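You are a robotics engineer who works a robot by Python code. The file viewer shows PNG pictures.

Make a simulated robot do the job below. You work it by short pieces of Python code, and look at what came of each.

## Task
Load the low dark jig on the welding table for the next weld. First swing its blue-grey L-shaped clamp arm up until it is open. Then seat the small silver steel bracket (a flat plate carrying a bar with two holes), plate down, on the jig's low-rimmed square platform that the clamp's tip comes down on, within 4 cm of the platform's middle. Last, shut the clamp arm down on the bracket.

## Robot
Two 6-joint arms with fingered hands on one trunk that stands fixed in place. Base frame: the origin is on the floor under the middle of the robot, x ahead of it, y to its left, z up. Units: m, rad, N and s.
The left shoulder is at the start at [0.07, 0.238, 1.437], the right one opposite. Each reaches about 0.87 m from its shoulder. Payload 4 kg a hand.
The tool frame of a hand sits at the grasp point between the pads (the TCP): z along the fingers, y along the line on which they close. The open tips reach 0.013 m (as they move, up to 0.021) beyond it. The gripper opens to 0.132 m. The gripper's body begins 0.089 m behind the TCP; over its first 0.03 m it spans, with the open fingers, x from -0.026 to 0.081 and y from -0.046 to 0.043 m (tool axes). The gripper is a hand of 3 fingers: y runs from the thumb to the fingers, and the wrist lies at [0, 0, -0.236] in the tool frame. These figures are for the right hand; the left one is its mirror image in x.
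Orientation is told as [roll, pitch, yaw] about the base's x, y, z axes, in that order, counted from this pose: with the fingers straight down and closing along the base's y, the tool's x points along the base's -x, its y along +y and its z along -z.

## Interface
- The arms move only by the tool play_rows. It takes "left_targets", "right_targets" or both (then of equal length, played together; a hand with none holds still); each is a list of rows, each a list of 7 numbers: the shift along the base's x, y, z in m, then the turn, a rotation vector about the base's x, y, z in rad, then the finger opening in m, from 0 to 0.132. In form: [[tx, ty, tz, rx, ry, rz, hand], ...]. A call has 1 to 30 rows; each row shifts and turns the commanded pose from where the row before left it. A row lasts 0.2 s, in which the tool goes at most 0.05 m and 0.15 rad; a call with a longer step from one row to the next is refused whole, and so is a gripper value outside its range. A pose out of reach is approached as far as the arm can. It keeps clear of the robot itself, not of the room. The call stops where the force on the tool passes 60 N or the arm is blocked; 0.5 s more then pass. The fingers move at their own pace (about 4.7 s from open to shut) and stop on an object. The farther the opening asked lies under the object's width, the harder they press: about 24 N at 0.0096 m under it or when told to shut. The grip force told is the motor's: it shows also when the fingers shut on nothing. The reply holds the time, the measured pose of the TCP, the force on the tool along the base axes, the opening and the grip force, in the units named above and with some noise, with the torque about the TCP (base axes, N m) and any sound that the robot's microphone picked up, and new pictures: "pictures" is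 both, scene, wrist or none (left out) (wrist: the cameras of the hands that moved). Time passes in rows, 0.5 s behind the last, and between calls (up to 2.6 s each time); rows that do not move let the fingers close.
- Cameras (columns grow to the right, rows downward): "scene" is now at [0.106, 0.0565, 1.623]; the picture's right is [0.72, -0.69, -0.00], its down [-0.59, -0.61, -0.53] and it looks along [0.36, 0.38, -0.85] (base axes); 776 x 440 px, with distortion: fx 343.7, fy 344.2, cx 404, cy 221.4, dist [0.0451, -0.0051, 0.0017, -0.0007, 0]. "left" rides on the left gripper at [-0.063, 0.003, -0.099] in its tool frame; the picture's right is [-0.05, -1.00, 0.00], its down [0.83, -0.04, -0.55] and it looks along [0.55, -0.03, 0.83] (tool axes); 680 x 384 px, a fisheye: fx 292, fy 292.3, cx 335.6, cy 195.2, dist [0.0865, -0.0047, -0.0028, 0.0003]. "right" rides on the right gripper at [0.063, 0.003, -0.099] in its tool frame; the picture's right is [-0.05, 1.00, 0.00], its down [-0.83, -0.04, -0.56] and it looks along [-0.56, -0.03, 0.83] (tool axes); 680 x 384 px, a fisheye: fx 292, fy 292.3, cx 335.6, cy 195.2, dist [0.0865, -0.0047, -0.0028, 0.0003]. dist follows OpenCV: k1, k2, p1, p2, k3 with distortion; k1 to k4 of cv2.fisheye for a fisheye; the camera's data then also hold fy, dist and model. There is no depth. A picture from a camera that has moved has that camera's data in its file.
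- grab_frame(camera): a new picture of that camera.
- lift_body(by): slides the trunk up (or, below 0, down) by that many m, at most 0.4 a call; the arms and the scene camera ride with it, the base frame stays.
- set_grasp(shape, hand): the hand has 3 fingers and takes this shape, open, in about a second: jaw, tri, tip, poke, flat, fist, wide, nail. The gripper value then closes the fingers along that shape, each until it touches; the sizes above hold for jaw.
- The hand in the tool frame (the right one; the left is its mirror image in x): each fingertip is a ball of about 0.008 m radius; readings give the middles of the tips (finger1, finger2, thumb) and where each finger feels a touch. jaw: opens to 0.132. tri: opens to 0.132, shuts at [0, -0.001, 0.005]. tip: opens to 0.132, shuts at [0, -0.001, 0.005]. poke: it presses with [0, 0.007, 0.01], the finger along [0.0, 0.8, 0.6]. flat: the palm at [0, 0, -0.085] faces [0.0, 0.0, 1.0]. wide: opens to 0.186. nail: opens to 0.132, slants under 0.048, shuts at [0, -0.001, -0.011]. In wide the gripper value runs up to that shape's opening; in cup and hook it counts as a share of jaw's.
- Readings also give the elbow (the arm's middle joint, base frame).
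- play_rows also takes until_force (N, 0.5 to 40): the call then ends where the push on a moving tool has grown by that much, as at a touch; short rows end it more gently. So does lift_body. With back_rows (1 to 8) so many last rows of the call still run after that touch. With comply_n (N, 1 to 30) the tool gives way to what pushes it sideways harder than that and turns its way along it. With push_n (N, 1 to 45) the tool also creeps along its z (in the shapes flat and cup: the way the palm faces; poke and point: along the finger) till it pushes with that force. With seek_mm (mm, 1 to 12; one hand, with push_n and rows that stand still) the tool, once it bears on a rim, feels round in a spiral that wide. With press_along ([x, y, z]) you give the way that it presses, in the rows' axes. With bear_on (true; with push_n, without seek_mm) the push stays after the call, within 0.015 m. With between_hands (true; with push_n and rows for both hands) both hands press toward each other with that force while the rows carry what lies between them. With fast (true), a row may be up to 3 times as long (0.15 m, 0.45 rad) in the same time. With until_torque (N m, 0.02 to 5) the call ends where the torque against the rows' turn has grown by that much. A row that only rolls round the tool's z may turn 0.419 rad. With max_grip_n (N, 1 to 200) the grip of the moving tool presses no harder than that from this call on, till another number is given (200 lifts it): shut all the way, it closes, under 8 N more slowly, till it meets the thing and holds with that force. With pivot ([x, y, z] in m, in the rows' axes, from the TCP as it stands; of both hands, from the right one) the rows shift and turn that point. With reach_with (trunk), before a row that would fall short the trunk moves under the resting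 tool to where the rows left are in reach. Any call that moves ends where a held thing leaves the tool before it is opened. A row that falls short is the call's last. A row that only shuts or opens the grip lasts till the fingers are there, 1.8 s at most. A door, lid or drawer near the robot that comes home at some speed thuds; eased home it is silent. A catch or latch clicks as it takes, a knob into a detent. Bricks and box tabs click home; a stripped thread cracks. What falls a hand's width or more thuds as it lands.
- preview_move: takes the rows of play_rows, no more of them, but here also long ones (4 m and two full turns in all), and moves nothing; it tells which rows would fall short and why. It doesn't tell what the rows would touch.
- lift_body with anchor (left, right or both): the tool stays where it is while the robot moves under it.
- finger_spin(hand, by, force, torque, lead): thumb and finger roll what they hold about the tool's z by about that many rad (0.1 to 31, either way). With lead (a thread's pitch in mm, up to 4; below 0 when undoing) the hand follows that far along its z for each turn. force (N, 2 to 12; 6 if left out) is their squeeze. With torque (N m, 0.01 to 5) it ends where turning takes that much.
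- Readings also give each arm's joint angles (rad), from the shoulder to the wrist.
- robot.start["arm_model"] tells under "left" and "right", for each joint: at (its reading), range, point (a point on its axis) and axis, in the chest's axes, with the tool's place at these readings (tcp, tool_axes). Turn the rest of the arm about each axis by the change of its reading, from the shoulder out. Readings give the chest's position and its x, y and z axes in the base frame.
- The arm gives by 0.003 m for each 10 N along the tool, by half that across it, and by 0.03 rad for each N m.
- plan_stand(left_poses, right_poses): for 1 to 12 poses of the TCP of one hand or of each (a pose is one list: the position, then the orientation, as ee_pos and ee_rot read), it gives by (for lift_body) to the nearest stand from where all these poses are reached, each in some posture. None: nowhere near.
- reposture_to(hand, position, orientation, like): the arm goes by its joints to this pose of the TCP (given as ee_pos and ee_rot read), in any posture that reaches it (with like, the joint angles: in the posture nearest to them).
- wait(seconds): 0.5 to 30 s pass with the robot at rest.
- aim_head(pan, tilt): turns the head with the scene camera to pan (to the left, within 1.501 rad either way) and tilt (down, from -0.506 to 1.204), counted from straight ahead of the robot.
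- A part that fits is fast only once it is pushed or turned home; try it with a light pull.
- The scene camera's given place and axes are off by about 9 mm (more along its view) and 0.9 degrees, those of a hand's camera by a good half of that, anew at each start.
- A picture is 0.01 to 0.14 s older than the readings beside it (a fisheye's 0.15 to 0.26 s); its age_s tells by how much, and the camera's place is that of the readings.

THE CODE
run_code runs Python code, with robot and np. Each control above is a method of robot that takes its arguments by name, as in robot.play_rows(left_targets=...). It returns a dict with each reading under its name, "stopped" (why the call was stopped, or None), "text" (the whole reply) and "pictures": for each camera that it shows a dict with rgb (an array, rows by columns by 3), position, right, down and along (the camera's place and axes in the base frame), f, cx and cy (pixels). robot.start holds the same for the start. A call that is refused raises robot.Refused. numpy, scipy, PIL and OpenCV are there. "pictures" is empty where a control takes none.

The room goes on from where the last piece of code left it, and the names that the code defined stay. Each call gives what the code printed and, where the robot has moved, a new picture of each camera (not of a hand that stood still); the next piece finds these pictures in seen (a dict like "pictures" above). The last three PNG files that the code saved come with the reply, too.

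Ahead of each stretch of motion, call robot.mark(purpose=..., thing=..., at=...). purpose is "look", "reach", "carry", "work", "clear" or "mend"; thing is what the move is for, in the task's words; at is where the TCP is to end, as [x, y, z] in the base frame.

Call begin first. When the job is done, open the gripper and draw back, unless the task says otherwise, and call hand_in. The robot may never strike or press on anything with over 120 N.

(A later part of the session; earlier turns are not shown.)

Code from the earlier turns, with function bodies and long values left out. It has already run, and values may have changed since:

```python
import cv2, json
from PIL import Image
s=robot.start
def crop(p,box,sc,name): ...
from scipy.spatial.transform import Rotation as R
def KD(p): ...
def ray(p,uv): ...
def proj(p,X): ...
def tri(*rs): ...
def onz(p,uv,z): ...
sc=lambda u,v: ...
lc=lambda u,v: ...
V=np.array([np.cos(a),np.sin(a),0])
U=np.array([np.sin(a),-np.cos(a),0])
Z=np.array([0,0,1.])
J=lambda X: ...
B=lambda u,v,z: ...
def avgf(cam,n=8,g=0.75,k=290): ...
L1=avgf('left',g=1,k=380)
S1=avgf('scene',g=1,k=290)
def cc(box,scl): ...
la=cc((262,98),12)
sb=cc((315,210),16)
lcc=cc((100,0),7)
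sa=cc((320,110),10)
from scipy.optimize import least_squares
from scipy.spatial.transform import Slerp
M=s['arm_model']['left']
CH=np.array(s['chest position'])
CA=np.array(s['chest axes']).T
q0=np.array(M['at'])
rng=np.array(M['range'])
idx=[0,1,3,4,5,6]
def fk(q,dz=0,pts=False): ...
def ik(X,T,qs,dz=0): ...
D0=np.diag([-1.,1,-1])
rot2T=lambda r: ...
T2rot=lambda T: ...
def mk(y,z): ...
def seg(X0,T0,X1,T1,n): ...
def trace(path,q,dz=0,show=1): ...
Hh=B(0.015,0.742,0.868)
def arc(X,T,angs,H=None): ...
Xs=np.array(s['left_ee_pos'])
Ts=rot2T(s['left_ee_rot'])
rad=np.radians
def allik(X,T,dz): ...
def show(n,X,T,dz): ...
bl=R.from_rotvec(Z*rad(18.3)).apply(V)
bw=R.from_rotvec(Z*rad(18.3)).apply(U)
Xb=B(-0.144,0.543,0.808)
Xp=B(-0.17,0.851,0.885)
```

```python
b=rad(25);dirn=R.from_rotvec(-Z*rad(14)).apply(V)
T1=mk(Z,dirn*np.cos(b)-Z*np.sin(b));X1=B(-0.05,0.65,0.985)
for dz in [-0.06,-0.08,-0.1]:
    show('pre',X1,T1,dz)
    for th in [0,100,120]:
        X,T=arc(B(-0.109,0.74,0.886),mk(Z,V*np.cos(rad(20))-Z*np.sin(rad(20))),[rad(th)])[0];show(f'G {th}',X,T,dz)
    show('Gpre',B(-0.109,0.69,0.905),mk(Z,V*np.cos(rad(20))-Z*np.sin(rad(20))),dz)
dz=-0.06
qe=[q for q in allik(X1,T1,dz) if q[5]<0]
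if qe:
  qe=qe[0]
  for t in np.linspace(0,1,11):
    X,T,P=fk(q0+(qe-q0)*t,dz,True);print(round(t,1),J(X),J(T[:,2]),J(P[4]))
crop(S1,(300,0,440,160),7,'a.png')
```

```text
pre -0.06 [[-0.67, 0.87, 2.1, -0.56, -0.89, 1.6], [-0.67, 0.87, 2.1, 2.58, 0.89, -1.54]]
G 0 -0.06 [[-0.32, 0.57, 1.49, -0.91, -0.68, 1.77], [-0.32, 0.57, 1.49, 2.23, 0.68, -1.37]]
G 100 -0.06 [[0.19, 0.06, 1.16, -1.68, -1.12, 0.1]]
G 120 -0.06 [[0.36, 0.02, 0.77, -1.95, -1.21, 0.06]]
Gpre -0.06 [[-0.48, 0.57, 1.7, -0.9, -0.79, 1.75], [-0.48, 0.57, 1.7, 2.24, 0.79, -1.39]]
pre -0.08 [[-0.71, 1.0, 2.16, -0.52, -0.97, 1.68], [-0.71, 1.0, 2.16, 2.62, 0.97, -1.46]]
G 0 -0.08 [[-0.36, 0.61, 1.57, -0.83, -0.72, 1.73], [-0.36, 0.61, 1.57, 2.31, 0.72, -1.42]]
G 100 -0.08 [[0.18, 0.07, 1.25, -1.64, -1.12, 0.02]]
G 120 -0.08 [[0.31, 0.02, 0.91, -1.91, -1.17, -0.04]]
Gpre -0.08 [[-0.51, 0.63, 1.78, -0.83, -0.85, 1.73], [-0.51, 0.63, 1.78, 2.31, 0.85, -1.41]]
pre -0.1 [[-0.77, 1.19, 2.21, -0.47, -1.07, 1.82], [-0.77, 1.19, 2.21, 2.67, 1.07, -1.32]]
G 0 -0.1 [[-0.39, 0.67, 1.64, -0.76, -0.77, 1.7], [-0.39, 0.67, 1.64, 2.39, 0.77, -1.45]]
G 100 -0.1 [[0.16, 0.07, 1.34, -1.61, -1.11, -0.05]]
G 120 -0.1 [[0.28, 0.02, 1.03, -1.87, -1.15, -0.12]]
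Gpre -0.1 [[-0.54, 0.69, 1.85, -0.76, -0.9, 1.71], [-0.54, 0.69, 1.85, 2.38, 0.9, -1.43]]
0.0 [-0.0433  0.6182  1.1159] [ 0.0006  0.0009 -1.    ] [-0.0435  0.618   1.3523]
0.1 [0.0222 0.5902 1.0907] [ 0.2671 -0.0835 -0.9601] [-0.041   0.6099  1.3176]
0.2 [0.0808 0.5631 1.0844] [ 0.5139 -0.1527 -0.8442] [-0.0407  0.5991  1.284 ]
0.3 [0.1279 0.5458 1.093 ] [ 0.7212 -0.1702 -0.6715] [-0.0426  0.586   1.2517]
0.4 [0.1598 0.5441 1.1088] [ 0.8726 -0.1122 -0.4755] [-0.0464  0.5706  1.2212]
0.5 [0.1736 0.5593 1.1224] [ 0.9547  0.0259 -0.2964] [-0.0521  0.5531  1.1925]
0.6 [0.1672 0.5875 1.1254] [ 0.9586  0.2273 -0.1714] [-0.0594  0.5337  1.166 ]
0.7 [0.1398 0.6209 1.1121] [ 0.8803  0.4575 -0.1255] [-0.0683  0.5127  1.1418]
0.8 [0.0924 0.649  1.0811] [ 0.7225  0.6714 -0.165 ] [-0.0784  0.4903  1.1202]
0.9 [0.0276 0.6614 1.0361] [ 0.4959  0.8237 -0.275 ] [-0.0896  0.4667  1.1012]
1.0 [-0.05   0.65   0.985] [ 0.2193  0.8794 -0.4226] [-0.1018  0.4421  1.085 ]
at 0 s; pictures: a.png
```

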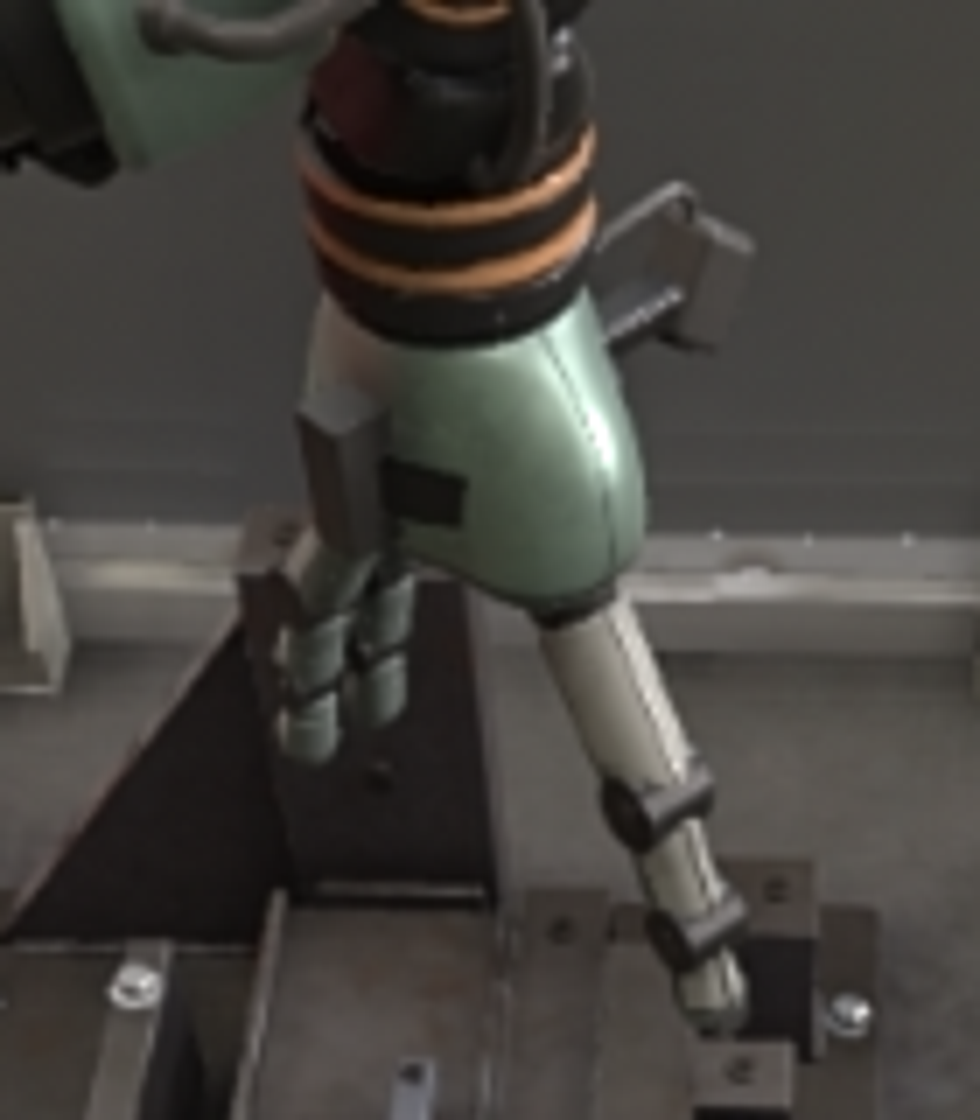

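```python
robot.mark(purpose='reach',thing='clamp arm',at=B(-0.109,0.735,0.887).tolist())
r=robot.lift_body(by=-0.06);dz=-0.06
def rep(r):
    global cur
    cur=r
    T=rot2T(r['left_ee_rot'])
    print('t',r['time'],'stop',r['stopped'],'J',J(np.array(r['left_ee_pos'])),'y',J(T[:,1]).round(3),'z',J(T[:,2]).round(3),'F',J(np.array(r['left_contact_force'])).round(1),'Tq',J(np.array(r['left_ft_torque'])).round(2),'w',r['left_width'],'g',r['left_finger_force'],'q',r['left_joint angles'])
    for l in r['text'].split('\n'):
        if not l.startswith(('time','left_ee','left_contact','left_ft','left_width','left_finger_force','left_shape','left_joint','left_elbow','right_','trunk','chest','head')): print('   ',l)
rep(r)
try:
    r=robot.reposture_to(hand='left',position=X1.tolist(),orientation=T2rot(T1).tolist(),like=qe.tolist());rep(r)
except robot.Refused as e: print('refused',e)
```

```text
t 1.3 stop None J [-0.0414  0.6218  1.1149] y [-0.713  0.701  0.   ] z [-0.001 -0.001 -1.   ] F [0.1 0.5 0.4] Tq [-0.    0.03 -0.01] w 0.1319 g 0.1 q [0.124, 1.286, 0.0, 1.937, -1.792, 1.787, -1.211]
    left_fingertips: [[-0.0121, 0.074, 0.0053], [0.0116, 0.0737, 0.0047], [-0.0001, -0.0749, 0.0037]]
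t 6.1 stop None J [-0.0498  0.6528  0.9838] y [0.1   0.411 0.906] z [ 0.22   0.879 -0.423] F [ 0.  -0.8  0.2] Tq [ 0.01 -0.02  0.02] w 0.1319 g 0.0 q [-0.675, 0.881, 0.0, 2.098, -0.564, -0.894, 1.611]
    left_fingertips: [[-0.0121, 0.074, 0.0053], [0.0116, 0.0737, 0.0047], [-0.0001, -0.0749, 0.0037]]
at 6 s; pictures: scene, right, left
```

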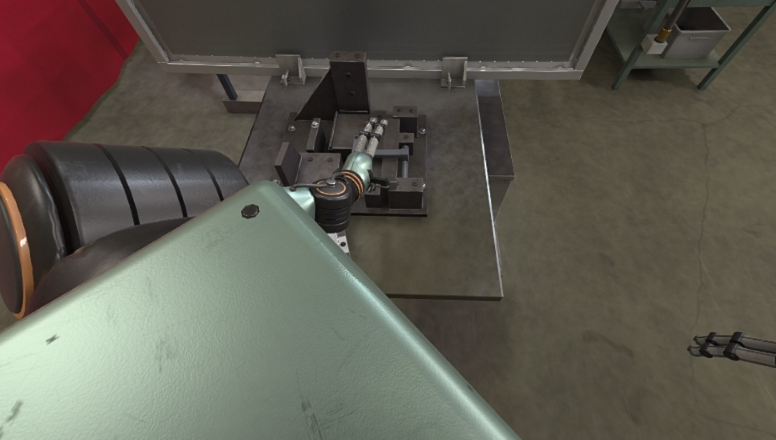

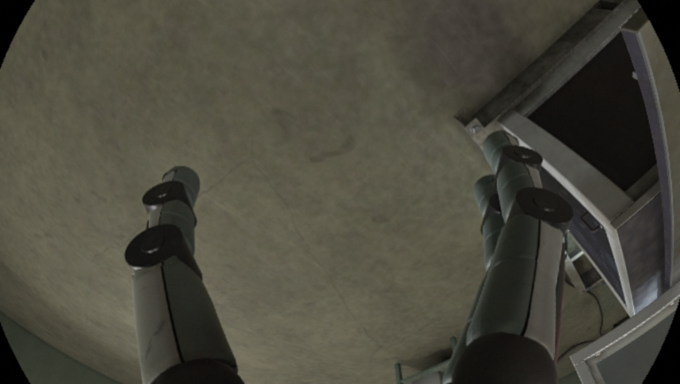

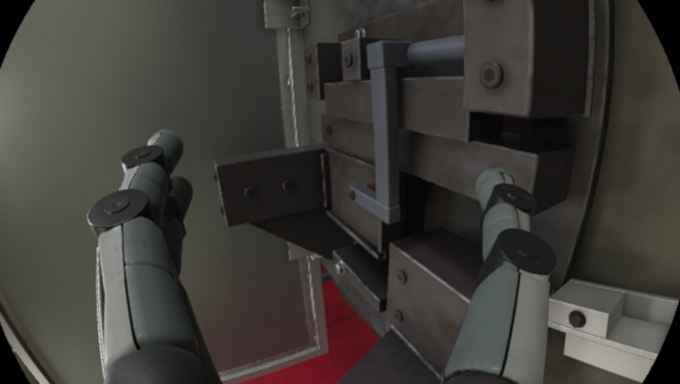

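```python
L2=avgf('left',g=0.8,k=420);S2=avgf('scene',g=0.8,k=320)
print(J(L2['position']))
crop(L2,(310,10,510,130),7,'a.png')
crop(L2,(305,130,455,290),8,'b.png')
crop(L2,(530,260,680,384),8,'c.png')
```

```text
[-0.0109  0.5525  1.0291]
at 6 s; pictures: a.png, b.png, c.png
```

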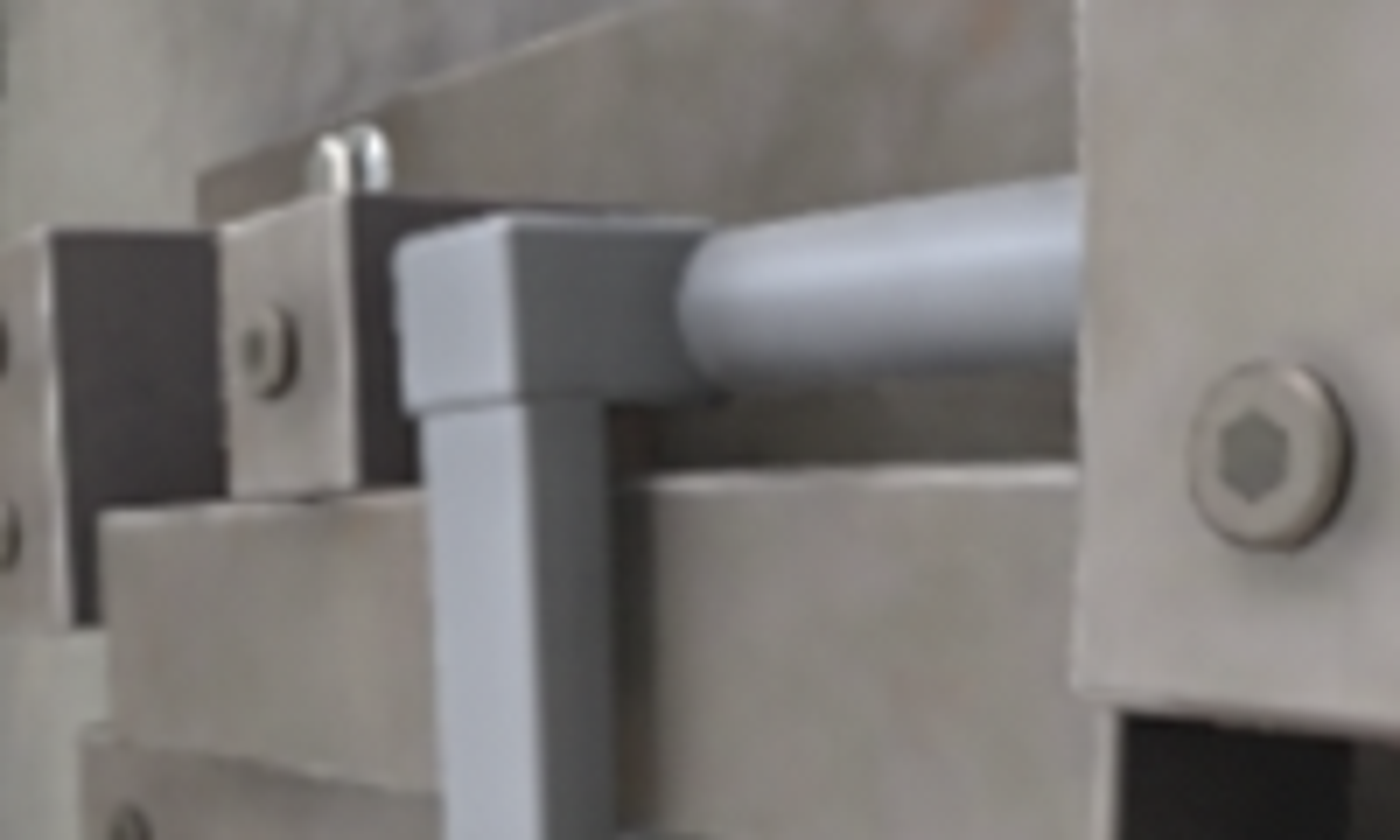

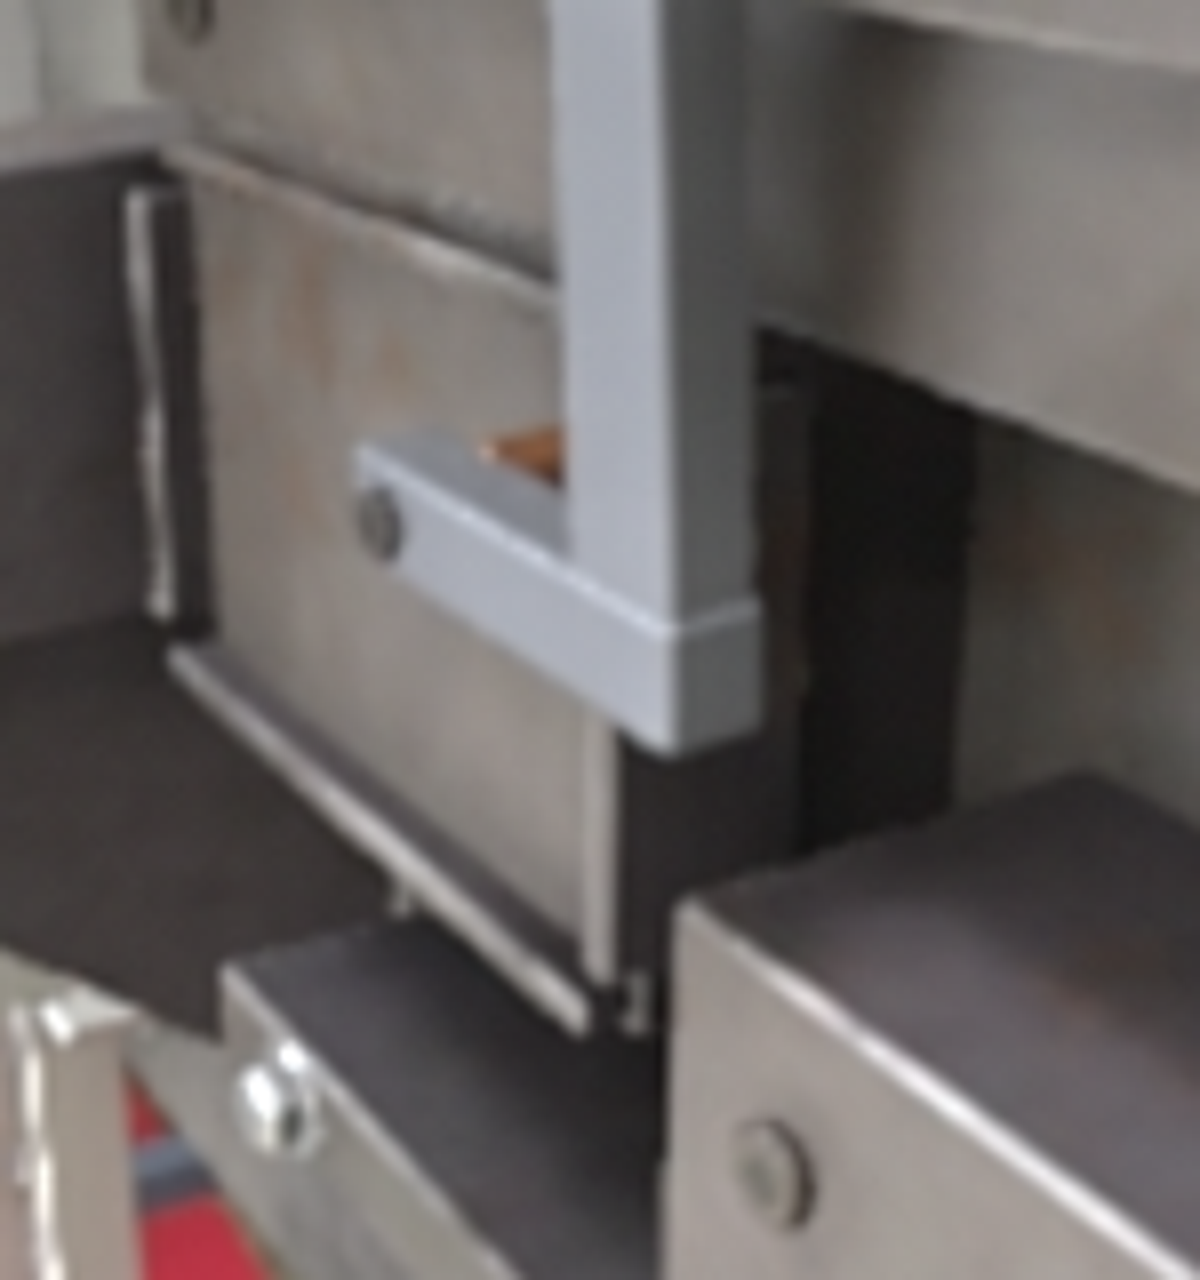

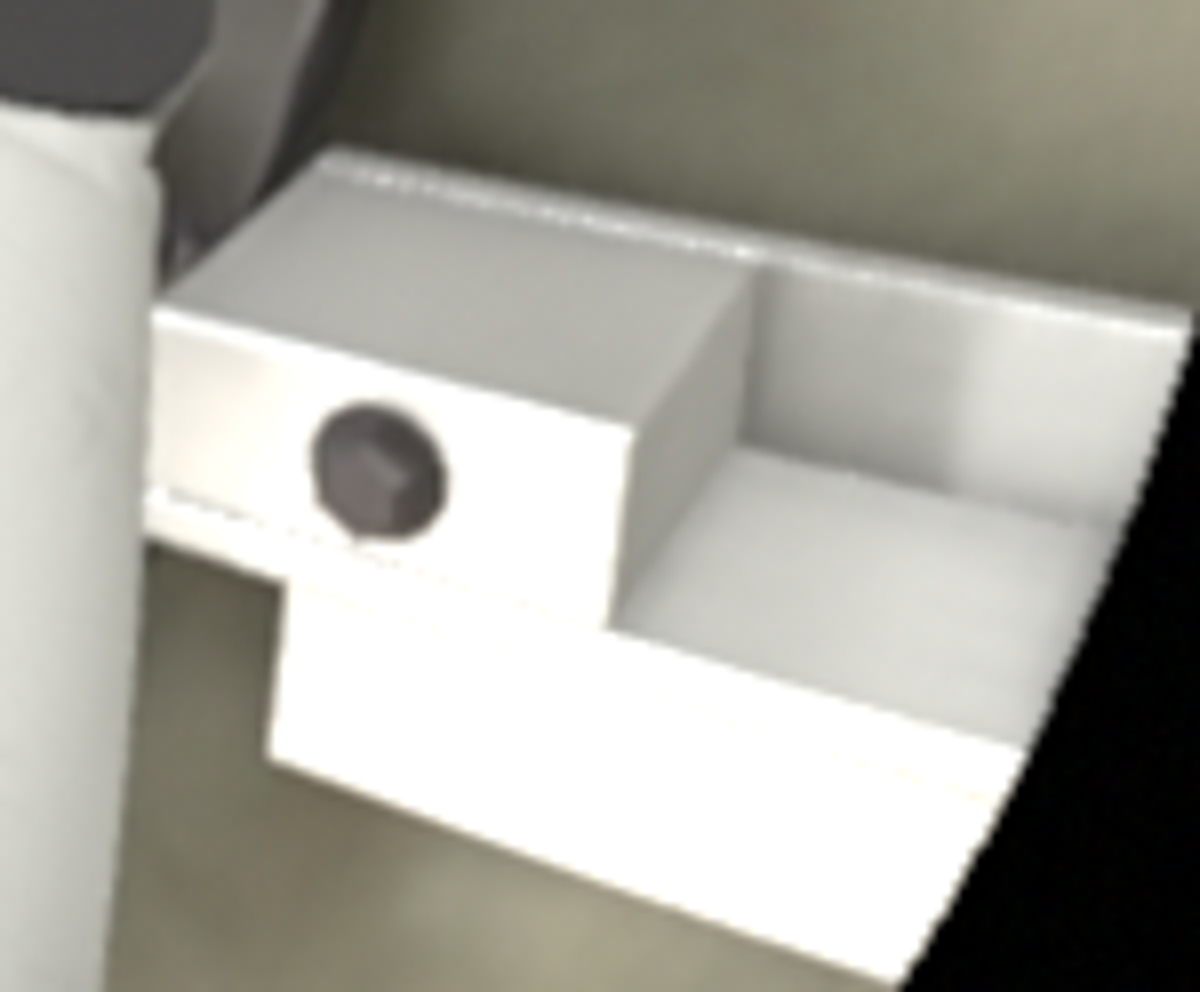

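```python
a2=cc((310,10),7);b2=cc((305,130),8);c2=cc((530,260),8)
OB={ 'tip':[(S1,sa(388,432)),(L1,lcc(675,113)),(L2,b2(376,522))],
 'tipc2':[(S1,sa(420,412)),(L1,lcc(672,47)),(L2,b2(358,447))],
 'Lc':[(S1,sa(341,603)),(L1,lcc(893,368)),(L2,b2(670,755))],
 'Li':[(L1,lcc(873,232)),(L2,b2(573,570))],
 'Ln':[(L1,lcc(945,303)),(L2,b2(672,636))],
 's2':[(S1,sc(369,524)),(L1,lcc(753,590)),(L2,b2(765,1176))],
 'bolt':[(S1,sc(297,352)),(L1,lcc(165,432)),(L2,b2(262,1105))],
 'blkc':[(S1,sa(243,590)),(L1,lcc(747,410)),(L2,b2(683,902))],
 's6':[(S1,sa(767,882)),(L1,lc(1133,141)),(L2,a2(1255,455))],
 's5':[(S1,sc(571,651)),(L1,lc(982,247))],
 'blk2c':[(S1,sa(697,825)),(L1,lc(1045,130)),(L2,a2(1077,690))],
 'h1':[(S1,sb(408,288)),(L1,la(428,357)),(L2,c2(377,473))],
 'notcha':[(S1,sb(493,388)),(L1,la(607,370)),(L2,c2(633,430))],
 'topA':[(S1,sb(443,160)),(L1,la(308,210)),(L2,c2(155,312))],
 'botA':[(L1,la(340,120)),(L2,c2(335,147))],
 'pl1':[(L1,la(120,542)),(L2,c2(268,757))],
 'rimln':[(S1,sa(135,535)),(L1,lcc(560,442)),(L2,b2(583,1022))],
 'rimlf':[(S1,sa(198,175)),(L1,lcc(95,8)),(L2,b2(172,655))],
 'rimnl':[(L1,lcc(597,420)),(L2,b2(600,985))],
 'wallc':[(L1,lcc(112,298)),(L2,b2(225,965))],
 'farscrew':[(S1,sa(858,428)),(L2,a2(255,350))],
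 'tablec':[(S1,sc(1187,1178)),(L1,(539.5,59))],
 's7':[(S1,sc(769,642)),(L1,lc(1248,45))],'s3':[(S1,sc(250,650)),(L1,lc(683,590))]}
def corr(p,x):
    x=x[:6] if p['model']=='fisheye' else x[6:12]
    A=np.stack([p['right'],p['down'],p['along']],1);q=dict(p)
    q['position']=p['position']+A@x[:3];A=A@R.from_rotvec(x[3:]).as_matrix()
    q['right'],q['down'],q['along']=A.T;return q
def bundle():
    keys=list(OB);P0=np.array([tri(*[ray(p,uv) for p,uv in OB[k]])[0] for k in keys])
    def f(x):
        o=[x[:12]/np.array([.003,.003,.004,.005,.005,.005,.005,.005,.007,.009,.009,.009])]
        for k,P in zip(keys,x[12:].reshape(-1,3)):
            for p,uv in OB[k]: o.append((proj(corr(p,x),P)[0]-uv)/0.5)
        return np.concatenate(o)
    r=least_squares(f,np.r_[np.zeros(12),P0.ravel()],loss='soft_l1',x_scale=0.001)
    print('cal',r.x[:12],'rms',np.sqrt(np.mean(r.fun[12:]**2))*.5)
    return r.x[:12],dict(zip(keys,r.x[12:].reshape(-1,3)))
cal,PT=bundle()
for k in PT: 
    hv=[ray(p,uv) for p,uv in OB[k] if p['model']=='fisheye']
    print(k,J(PT[k]),J(tri(*hv)[0]) if len(hv)>1 else '')
def onv(p,uv,v):
    o,d=ray(p,uv);return o+d*(v-o@V)/(d@V)
def onu(p,uv,u):
    o,d=ray(p,uv);return o+d*(u-o@U)/(d@U)
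L2c=corr(L2,cal);zt=PT['Lc'][2]
hub=onz(L2c,a2(512,222),zt+.0005);print('hub top near R',J(hub),'L',J(onz(L2c,a2(522,397),zt+.0005)),'far',J(onz(L2c,a2(405,412),zt+.0005)))
for n,uv in [('shaft top',(678,305)),('shaft side',(715,232)),('shaft side2',(730,388)),('hub bot',(715,222)),('arm bot',(605,400))]: print(n,J(onv(L2c,a2(*uv),hub@V)))
print('arm bot',J(onv(L2c,b2(760,720),PT['Lc']@V)))
```

```text
cal [ 0.001   0.0007 -0.0021 -0.0015  0.0006 -0.001  -0.0008 -0.0027  0.0109
  0.0061 -0.0009  0.0046] rms 0.24316492122763086
tip [-0.1163  0.7904  0.9051] [-0.1152  0.79    0.9066]
tipc2 [-0.1091  0.7991  0.9029] [-0.1081  0.7986  0.9044]
Lc [-0.1235  0.731   0.9017] [-0.1224  0.7312  0.9033]
Li [-0.1085  0.7494  0.9022] [-0.1074  0.7496  0.9038]
Ln [-0.1093  0.731   0.9018] [-0.1081  0.7316  0.9032]
s2 [-0.1799  0.726   0.8893] [-0.1783  0.7264  0.8911]
bolt [-0.2348  0.8391  0.9036] [-0.2326  0.8386  0.9052]
blkc [-0.1553  0.7495  0.886 ] [-0.1538  0.7498  0.8878]
s6 [-0.0053  0.6467  0.899 ] [-0.0059  0.6476  0.9012]
s5 [-0.0656  0.6526  0.8763] 
blk2c [-0.0241  0.6667  0.8947] [-0.024   0.6674  0.8968]
h1 [-0.1515  0.586   0.84  ] [-0.1503  0.588   0.8424]
notcha [-0.1358  0.5684  0.8385] [-0.1349  0.5706  0.8407]
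topA [-0.1491  0.6105  0.8403] [-0.1478  0.6124  0.8424]
botA [-0.1502  0.6115  0.799 ] [-0.1489  0.6133  0.8019]
pl1 [-0.2184  0.5893  0.804 ] [-0.2165  0.5914  0.8065]
rimln [-0.1886  0.7757  0.8828] [-0.1866  0.7758  0.8848]
rimlf [-0.1874  0.9115  0.8852] [-0.1851  0.9099  0.887 ]
rimnl [-0.1802  0.7722  0.8828] [-0.1784  0.7723  0.8845]
wallc [-0.2254  0.8677  0.8967] [-0.2231  0.8667  0.8984]
farscrew [0.013  0.8016 0.8999] 
tablec [0.247  0.4048 0.7937] 
s7 [0.0389 0.6464 0.8965] 
s3 [-0.2312  0.6415  0.8867] 
hub top near R [0.0207 0.7375 0.9022] L [0.0022 0.7365 0.9022] far [0.002  0.7603 0.9022]
shaft top [0.0129 0.7375 0.8804]
shaft side [0.0213 0.7375 0.875 ]
shaft side2 [0.004  0.7375 0.8732]
hub bot [0.0225 0.7375 0.875 ]
arm bot [0.0022 0.7375 0.8907]
arm bot [-0.1223  0.731   0.8899]
at 6 s; pictures: none, as the robot has not moved
```

```python
Hh=B(0.012,0.742,0.878)
def pose(r=None):
    r=r or cur;return np.array(r['left_ee_pos']),rot2T(r['left_ee_rot'])
def rows(path,w,start=None):
    X,T=start or pose();out=[]
    ws=np.broadcast_to(w,len(path))
    for (Xn,Tn),wi in zip(path,ws):
        out.append([*map(float,Xn-X),*map(float,R.from_matrix(Tn@T.T).as_rotvec()),float(wi)]);X,T=Xn,Tn
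    return out
def play(path,w,start=None,**k):
    r=robot.play_rows(left_targets=rows(path,w,start),**k);rep(r);return r
def bez(P,t):
    P=[np.array(p) for p in P]
    while len(P)>1: P=[a*(1-t)+b*t for a,b in zip(P[:-1],P[1:])]
    return P[0]
ease=lambda t:0.5*t+0.5*(3*t*t-2*t**3)
def curve(P,T0,T1,n):
    sl=Slerp([0,1],R.from_matrix([T0,T1]))
    return [(bez(P,ease(t)),sl(min(1,ease(t))).as_matrix()) for t in np.arange(1,n+1)/n]
b=rad(20);Tg=mk(Z,V*np.cos(b)-Z*np.sin(b))
Xg=B(-0.107,0.741,0.897)-0.008*Tg[:,2]
Xpre=Xg-0.04*Tg[:,2]
X,T=pose()
path=curve([X,B(-0.105,0.662,0.955),Xpre],T,Tg,16)
print(robot.preview_move(left_targets=rows(path,0.04))['text'])
robot.mark(purpose='reach',thing='clamp arm',at=Xg.tolist())
r=play(path,0.04)
```

```text
every row is in reach
left fingertips at the last pose, as now bent (base frame): [[0.449, 0.575, 0.983], [0.432, 0.592, 0.983], [0.404, 0.547, 0.843]]
t 10.4 stop None J [-0.1069  0.6922  0.9159] y [0.006 0.341 0.94 ] z [ 0.004  0.94  -0.341] F [-0.4 -0.4 -0.3] Tq [-0.02  0.01  0.03] w 0.0381 g 0.1 q [-0.494, 0.604, 0.0, 1.738, -0.859, -0.819, 1.737]
    left_fingertips: [[-0.0121, 0.0269, 0.0049], [0.0125, 0.0269, 0.0055], [0.0004, -0.0287, 0.0044]]
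    left joints allow a turn about the tool's z of: [4.712, -1.222]
at 10 s; pictures: scene, left
```

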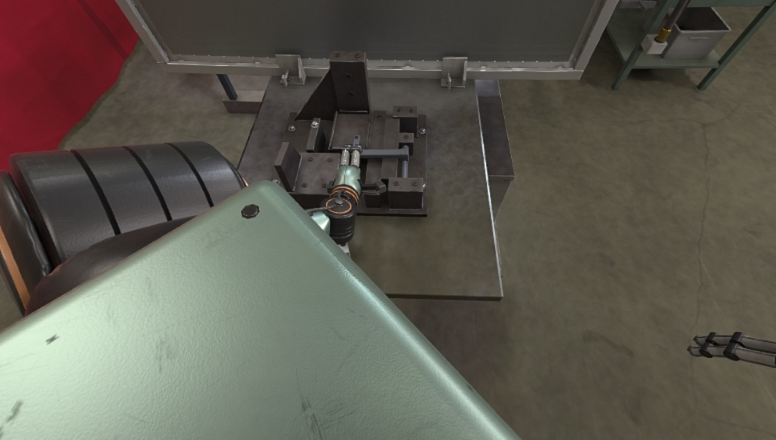

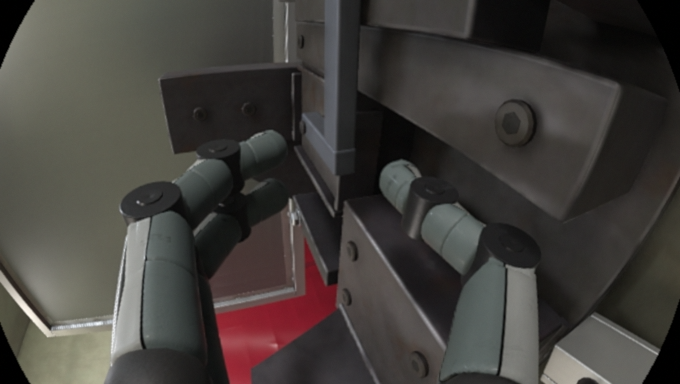

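```python
L3=avgf('left',g=0.8,k=420)
def overlay(p,pts,box,scl,name,cal_=True,balls=None):
    im=Image.fromarray(p['rgb']).crop(box);im=np.array(im.resize((im.width*scl,im.height*scl),Image.BICUBIC))
    pc=corr(p,cal) if cal_ else p
    f=lambda X:tuple(int(round(c)) for c in ((proj(pc,X)[0]-box[:2]+.5)*scl-.5))
    for X in pts:
        X=np.array(X)
        if X.ndim==1: cv2.circle(im,f(X),4,(255,0,0),-1)
        else:
            for a_,b_ in zip(X[:-1],X[1:]):
                for t in np.arange(8)/8: cv2.line(im,f(a_+(b_-a_)*t),f(a_+(b_-a_)*(t+.125)),(0,255,0),1)
    if balls:
        Xc,Tc=pose(balls)
        for t in balls['left_fingertips']:
            c=Xc+Tc@t;d=c-pc['position'];d/=np.linalg.norm(d);e1=np.cross(d,Z);e1/=np.linalg.norm(e1);e2=np.cross(d,e1)
            for an in np.arange(24)*np.pi/12: cv2.circle(im,f(c+.008*(np.cos(an)*e1+np.sin(an)*e2)),2,(255,255,0),-1)
    Image.fromarray(im).save(name)
overlay(L3,[PT[k] for k in ['tip','tipc2','Lc','Li','Ln','s2','blkc','rimln','rimlf','rimnl','bolt']],(235,60,435,270),6,'a.png',balls=cur)
crop(L3,(275,55,395,235),8,'b.png')
```

```text
at 10 s; pictures: a.png, b.png
```

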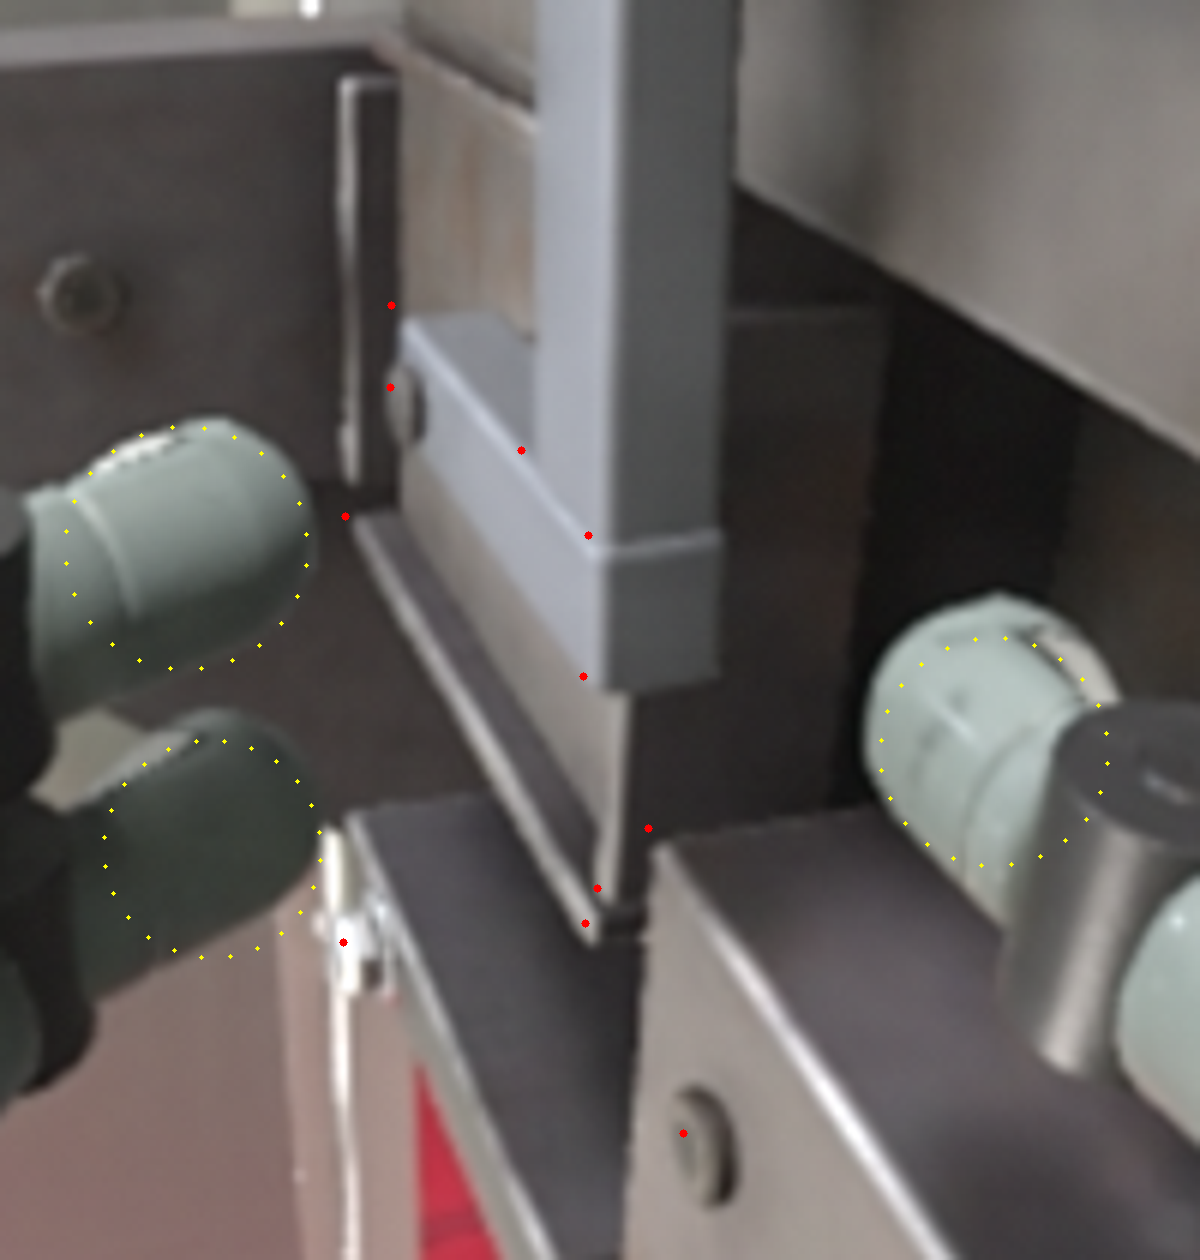

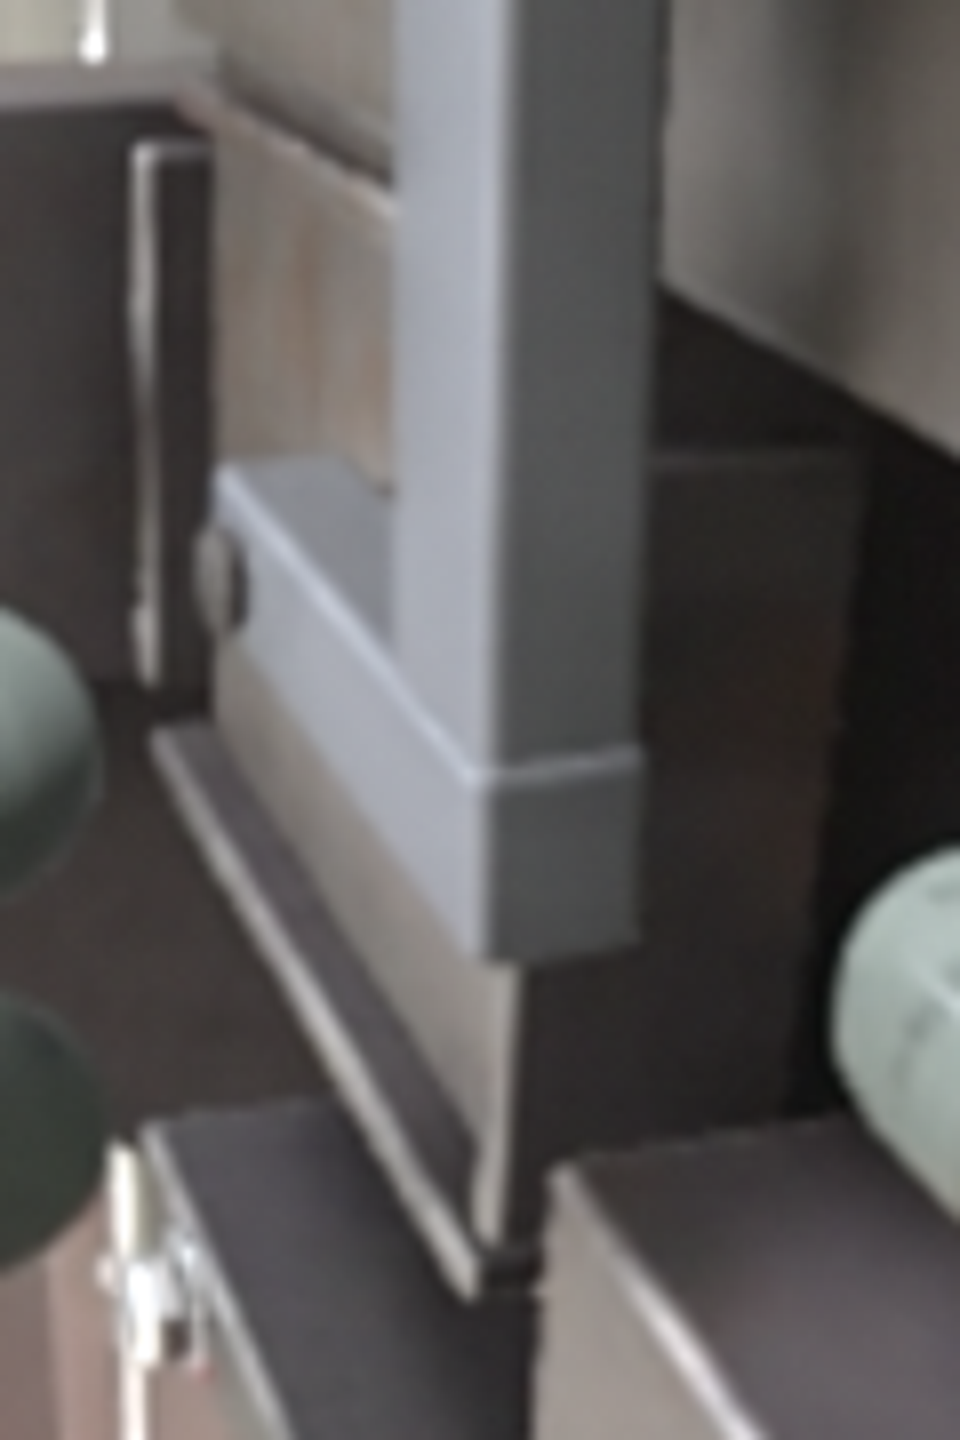

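```python
a3=cc((235,60),6)
for k,uv in {'tip':(400,403),'tipc2':(405,320),'Lc':(602,692),'Li':(535,478),'Ln':(600,553),'s2':(697,1148),'blkc':(657,848),'rimln':(592,938),'rimlf':(355,527),'rimnl':(608,902),'wallc':(350,818),'bolt':(345,955)}.items(): OB[k].append((L3,a3(*uv)))
OB['s5'].append((L3,(511.5,123.5)))
OB['rimfr']=[(L2,b2(136,192)),(L3,a3(347,80)),(S1,sa(490,174))]
OB['rimfl']=[(L2,b2(162,615)),(L3,a3(352,482)),(S1,sa(255,168))]
cal,PT=bundle()
for k in PT: print(k,J(PT[k]))
zc=PT['Ln'][2]-0.0058;vc=(PT['Ln']@V+PT['Li']@V)/2
Xg=B(-0.1075,vc+0.0005,zc)-0.005*Tg[:,2];print(J(Xg))
X,T=pose()
r=play(curve([X,Xg],T,Tg,6),[0.036,0.034,0.032,0.03,0.03,0.03])
r=robot.play_rows(left_targets=[[0,0,0,0,0,0,0.0]]*2,max_grip_n=10);rep(r)
```

```text
cal [-0.0007  0.0009 -0.0058 -0.0116  0.0157 -0.0065  0.0019 -0.0045  0.0023
  0.001  -0.0029 -0.0098] rms 0.351333665498988
tip [-0.1188  0.787   0.9039]
tipc2 [-0.1117  0.7961  0.9011]
Lc [-0.1253  0.7274  0.9003]
Li [-0.1108  0.7455  0.9013]
Ln [-0.1107  0.7271  0.9014]
s2 [-0.1824  0.7213  0.8875]
bolt [-0.2389  0.8343  0.9015]
blkc [-0.1576  0.7449  0.8849]
s6 [-0.0048  0.6437  0.8996]
s5 [-0.0656  0.6486  0.8784]
blk2c [-0.024   0.6636  0.8948]
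h1 [-0.1515  0.5797  0.8396]
notcha [-0.1354  0.5621  0.8383]
topA [-0.1494  0.6045  0.8397]
botA [-0.1505  0.6051  0.7977]
pl1 [-0.2196  0.5816  0.8022]
rimln [-0.1915  0.771   0.8811]
rimlf [-0.1924  0.9084  0.8813]
rimnl [-0.1832  0.7678  0.8807]
wallc [-0.2303  0.8635  0.8935]
farscrew [0.0115 0.8003 0.8988]
tablec [0.2522 0.4022 0.7976]
s7 [0.0397 0.644  0.8968]
s3 [-0.2331  0.6352  0.8858]
rimfr [-0.1056  0.9153  0.8809]
rimfl [-0.1851  0.9137  0.8806]
[-0.1075  0.7321  0.8973]
t 11.8 stop None J [-0.1068  0.7343  0.8952] y [0.001 0.343 0.939] z [-0.005  0.939 -0.343] F [-0.1 -0.1  0.5] Tq [-0.01 -0.01  0.01] w 0.0292 g 0.0 q [-0.361, 0.585, 0.0, 1.557, -0.873, -0.723, 1.744]
    left_fingertips: [[-0.0111, 0.0229, 0.0066], [0.0124, 0.0235, 0.0055], [-0.0002, -0.0232, 0.0038]]
    left joints allow a turn about the tool's z of: [4.712, -1.222]
t 13.4 stop None J [-0.1087  0.7336  0.8963] y [0.001 0.342 0.94 ] z [-0.005  0.94  -0.342] F [-0.1  1.2  0.7] Tq [ 0.09 -0.02 -0.01] w 0.0126 g 10.0 q [-0.361, 0.586, 0.0, 1.555, -0.878, -0.721, 1.749]
    left_mean force: [0.03, 0.38, 0.53]
    left_fingertips: [[-0.0118, 0.0131, 0.0042], [0.0119, 0.0133, 0.0051], [-0.0008, -0.0147, 0.003]]
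    left_touch: [[-0.0115, 0.0082, 0.0066], [0.0108, 0.0085, 0.0066], [0.0011, -0.0081, 0.0012]]
    left joints allow a turn about the tool's z of: [4.712, -1.222]
at 13 s; pictures: scene, left
```

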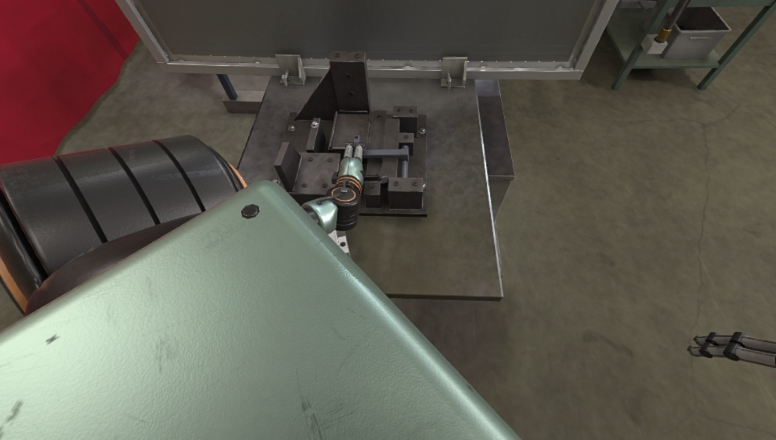

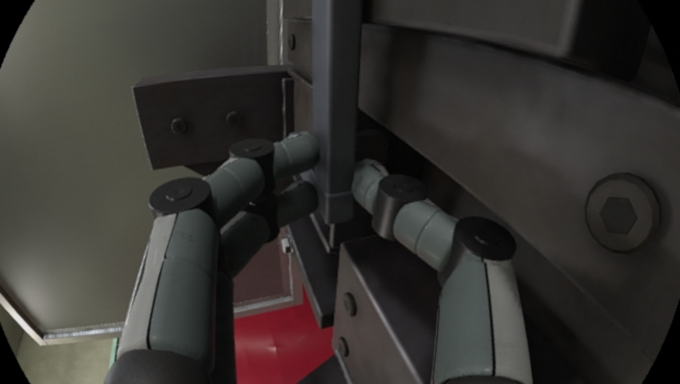

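```python
L4=avgf('left',g=0.8,k=420);r4=cur
crop(L4,(265,60,425,370),4,'a.png')
ps=np.array([J(robot.grab_frame(camera='left')['pictures']['left']['position']) for i in range(3)]);print(ps,J(L4['position']))
X,T=pose();print(J(X+T@[-0.063,0.003,-0.099]))
```

```text
[[-0.0457  0.6429  0.9337]
 [-0.0457  0.6429  0.9337]
 [-0.0457  0.6429  0.9337]] [-0.0457  0.6429  0.9337]
[-0.0452  0.6418  0.9328]
at 13 s; pictures: a.png
```

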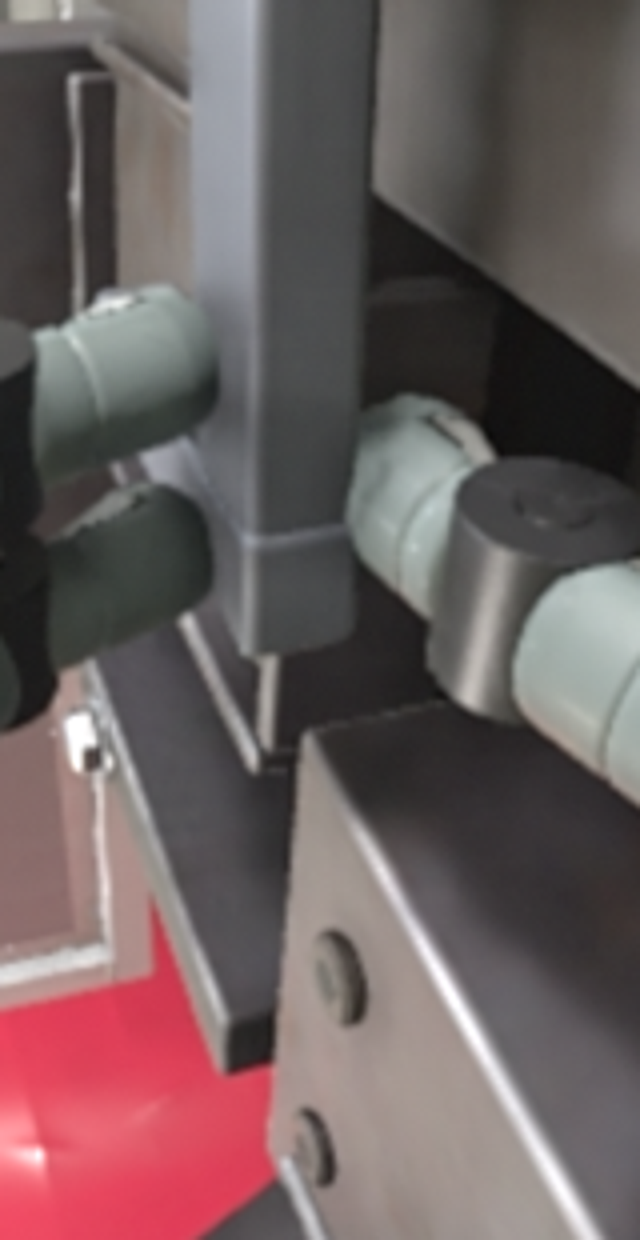

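```python
a4=cc((265,60),4)
for k,uv in {'s2':(325,977),'s1':(305,1148),'blkc':(305,735),'rimln':(257,768),'rimnl':(267,750),'rimfr':(75,76)}.items():
    OB.setdefault(k,[]).append((L4,a4(*uv)))
OB['s1']+=[(S1,sc(276,521)),(L1,lc(512,437))]
OB['s5'].append((L4,(619,214)))
cal,PT=bundle()
for k in PT: print(k,J(PT[k]))
L2c=corr(L2,cal);L4c=corr(L4,cal)
vn=PT['Ln']@V
for n,uv in [('hub top R',(512,222)),('hub top L',(522,397)),('shaft top',(678,305)),('shaft side',(715,232)),('shaft side2',(730,388)),('hub bot',(715,222)),('hub bot L',(728,400)),('arm bot',(605,400))]: print(n,J(onv(L2c,a2(*uv),vn-.0005)))
print('hub tri',J(tri(ray(L2c,a2(512,222)),ray(corr(S1,cal),sa(880,607)))[0]))
overlay(L4,[PT[k] for k in ['Lc','Li','Ln','s2','blkc','rimln','rimnl','bolt']],(255,90,425,290),6,'a.png',balls=r4)
X,T=pose()
print(robot.preview_move(left_targets=rows(arc(X,T,rad(np.arange(5,121,5))),0))['text'])
```

```text
cal [ 0.0013  0.0007 -0.0054 -0.0088  0.0099 -0.0075  0.0027 -0.0022  0.0012
  0.0028 -0.0033 -0.0065] rms 0.5188719042647204
tip [-0.1186  0.7885  0.9027]
tipc2 [-0.1115  0.7977  0.8999]
Lc [-0.1254  0.7287  0.8987]
Li [-0.1106  0.7468  0.8999]
Ln [-0.1107  0.7282  0.8999]
s2 [-0.1824  0.7227  0.8866]
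bolt [-0.2391  0.8362  0.9007]
blkc [-0.1575  0.7464  0.8836]
s6 [-0.0045  0.6444  0.8975]
s5 [-0.0649  0.6487  0.8756]
blk2c [-0.0237  0.6644  0.893 ]
h1 [-0.1518  0.5809  0.8373]
notcha [-0.1357  0.5632  0.8359]
topA [-0.1496  0.6058  0.8374]
botA [-0.1508  0.6066  0.7952]
pl1 [-0.2202  0.5833  0.7996]
rimln [-0.1914  0.7729  0.88  ]
rimlf [-0.1922  0.9107  0.8808]
rimnl [-0.1831  0.7693  0.8798]
wallc [-0.2304  0.8658  0.8928]
farscrew [0.0123 0.8008 0.8981]
tablec [0.2529 0.4019 0.7934]
s7 [0.0403 0.6446 0.895 ]
s3 [-0.2334  0.6365  0.8844]
rimfr [-0.1043  0.9157  0.8811]
rimfl [-0.1845  0.9153  0.8804]
s1 [-0.2327  0.7217  0.8873]
hub top R [0.0194 0.7277 0.9065]
hub top L [0.0017 0.7277 0.9057]
shaft top [0.0121 0.7277 0.8854]
shaft side [0.0202 0.7277 0.8802]
shaft side2 [0.0035 0.7277 0.8782]
hub bot [0.0213 0.7277 0.8802]
hub bot L [0.0022 0.7277 0.8784]
arm bot [0.0016 0.7277 0.8951]
hub tri [0.0208 0.7308 0.9039]
every row is in reach
left fingertips at the last pose, as now bent (base frame): [[0.594, 0.454, 0.957], [0.602, 0.446, 0.978], [0.575, 0.458, 0.98]]
at 13 s; pictures: scene, a.png
```

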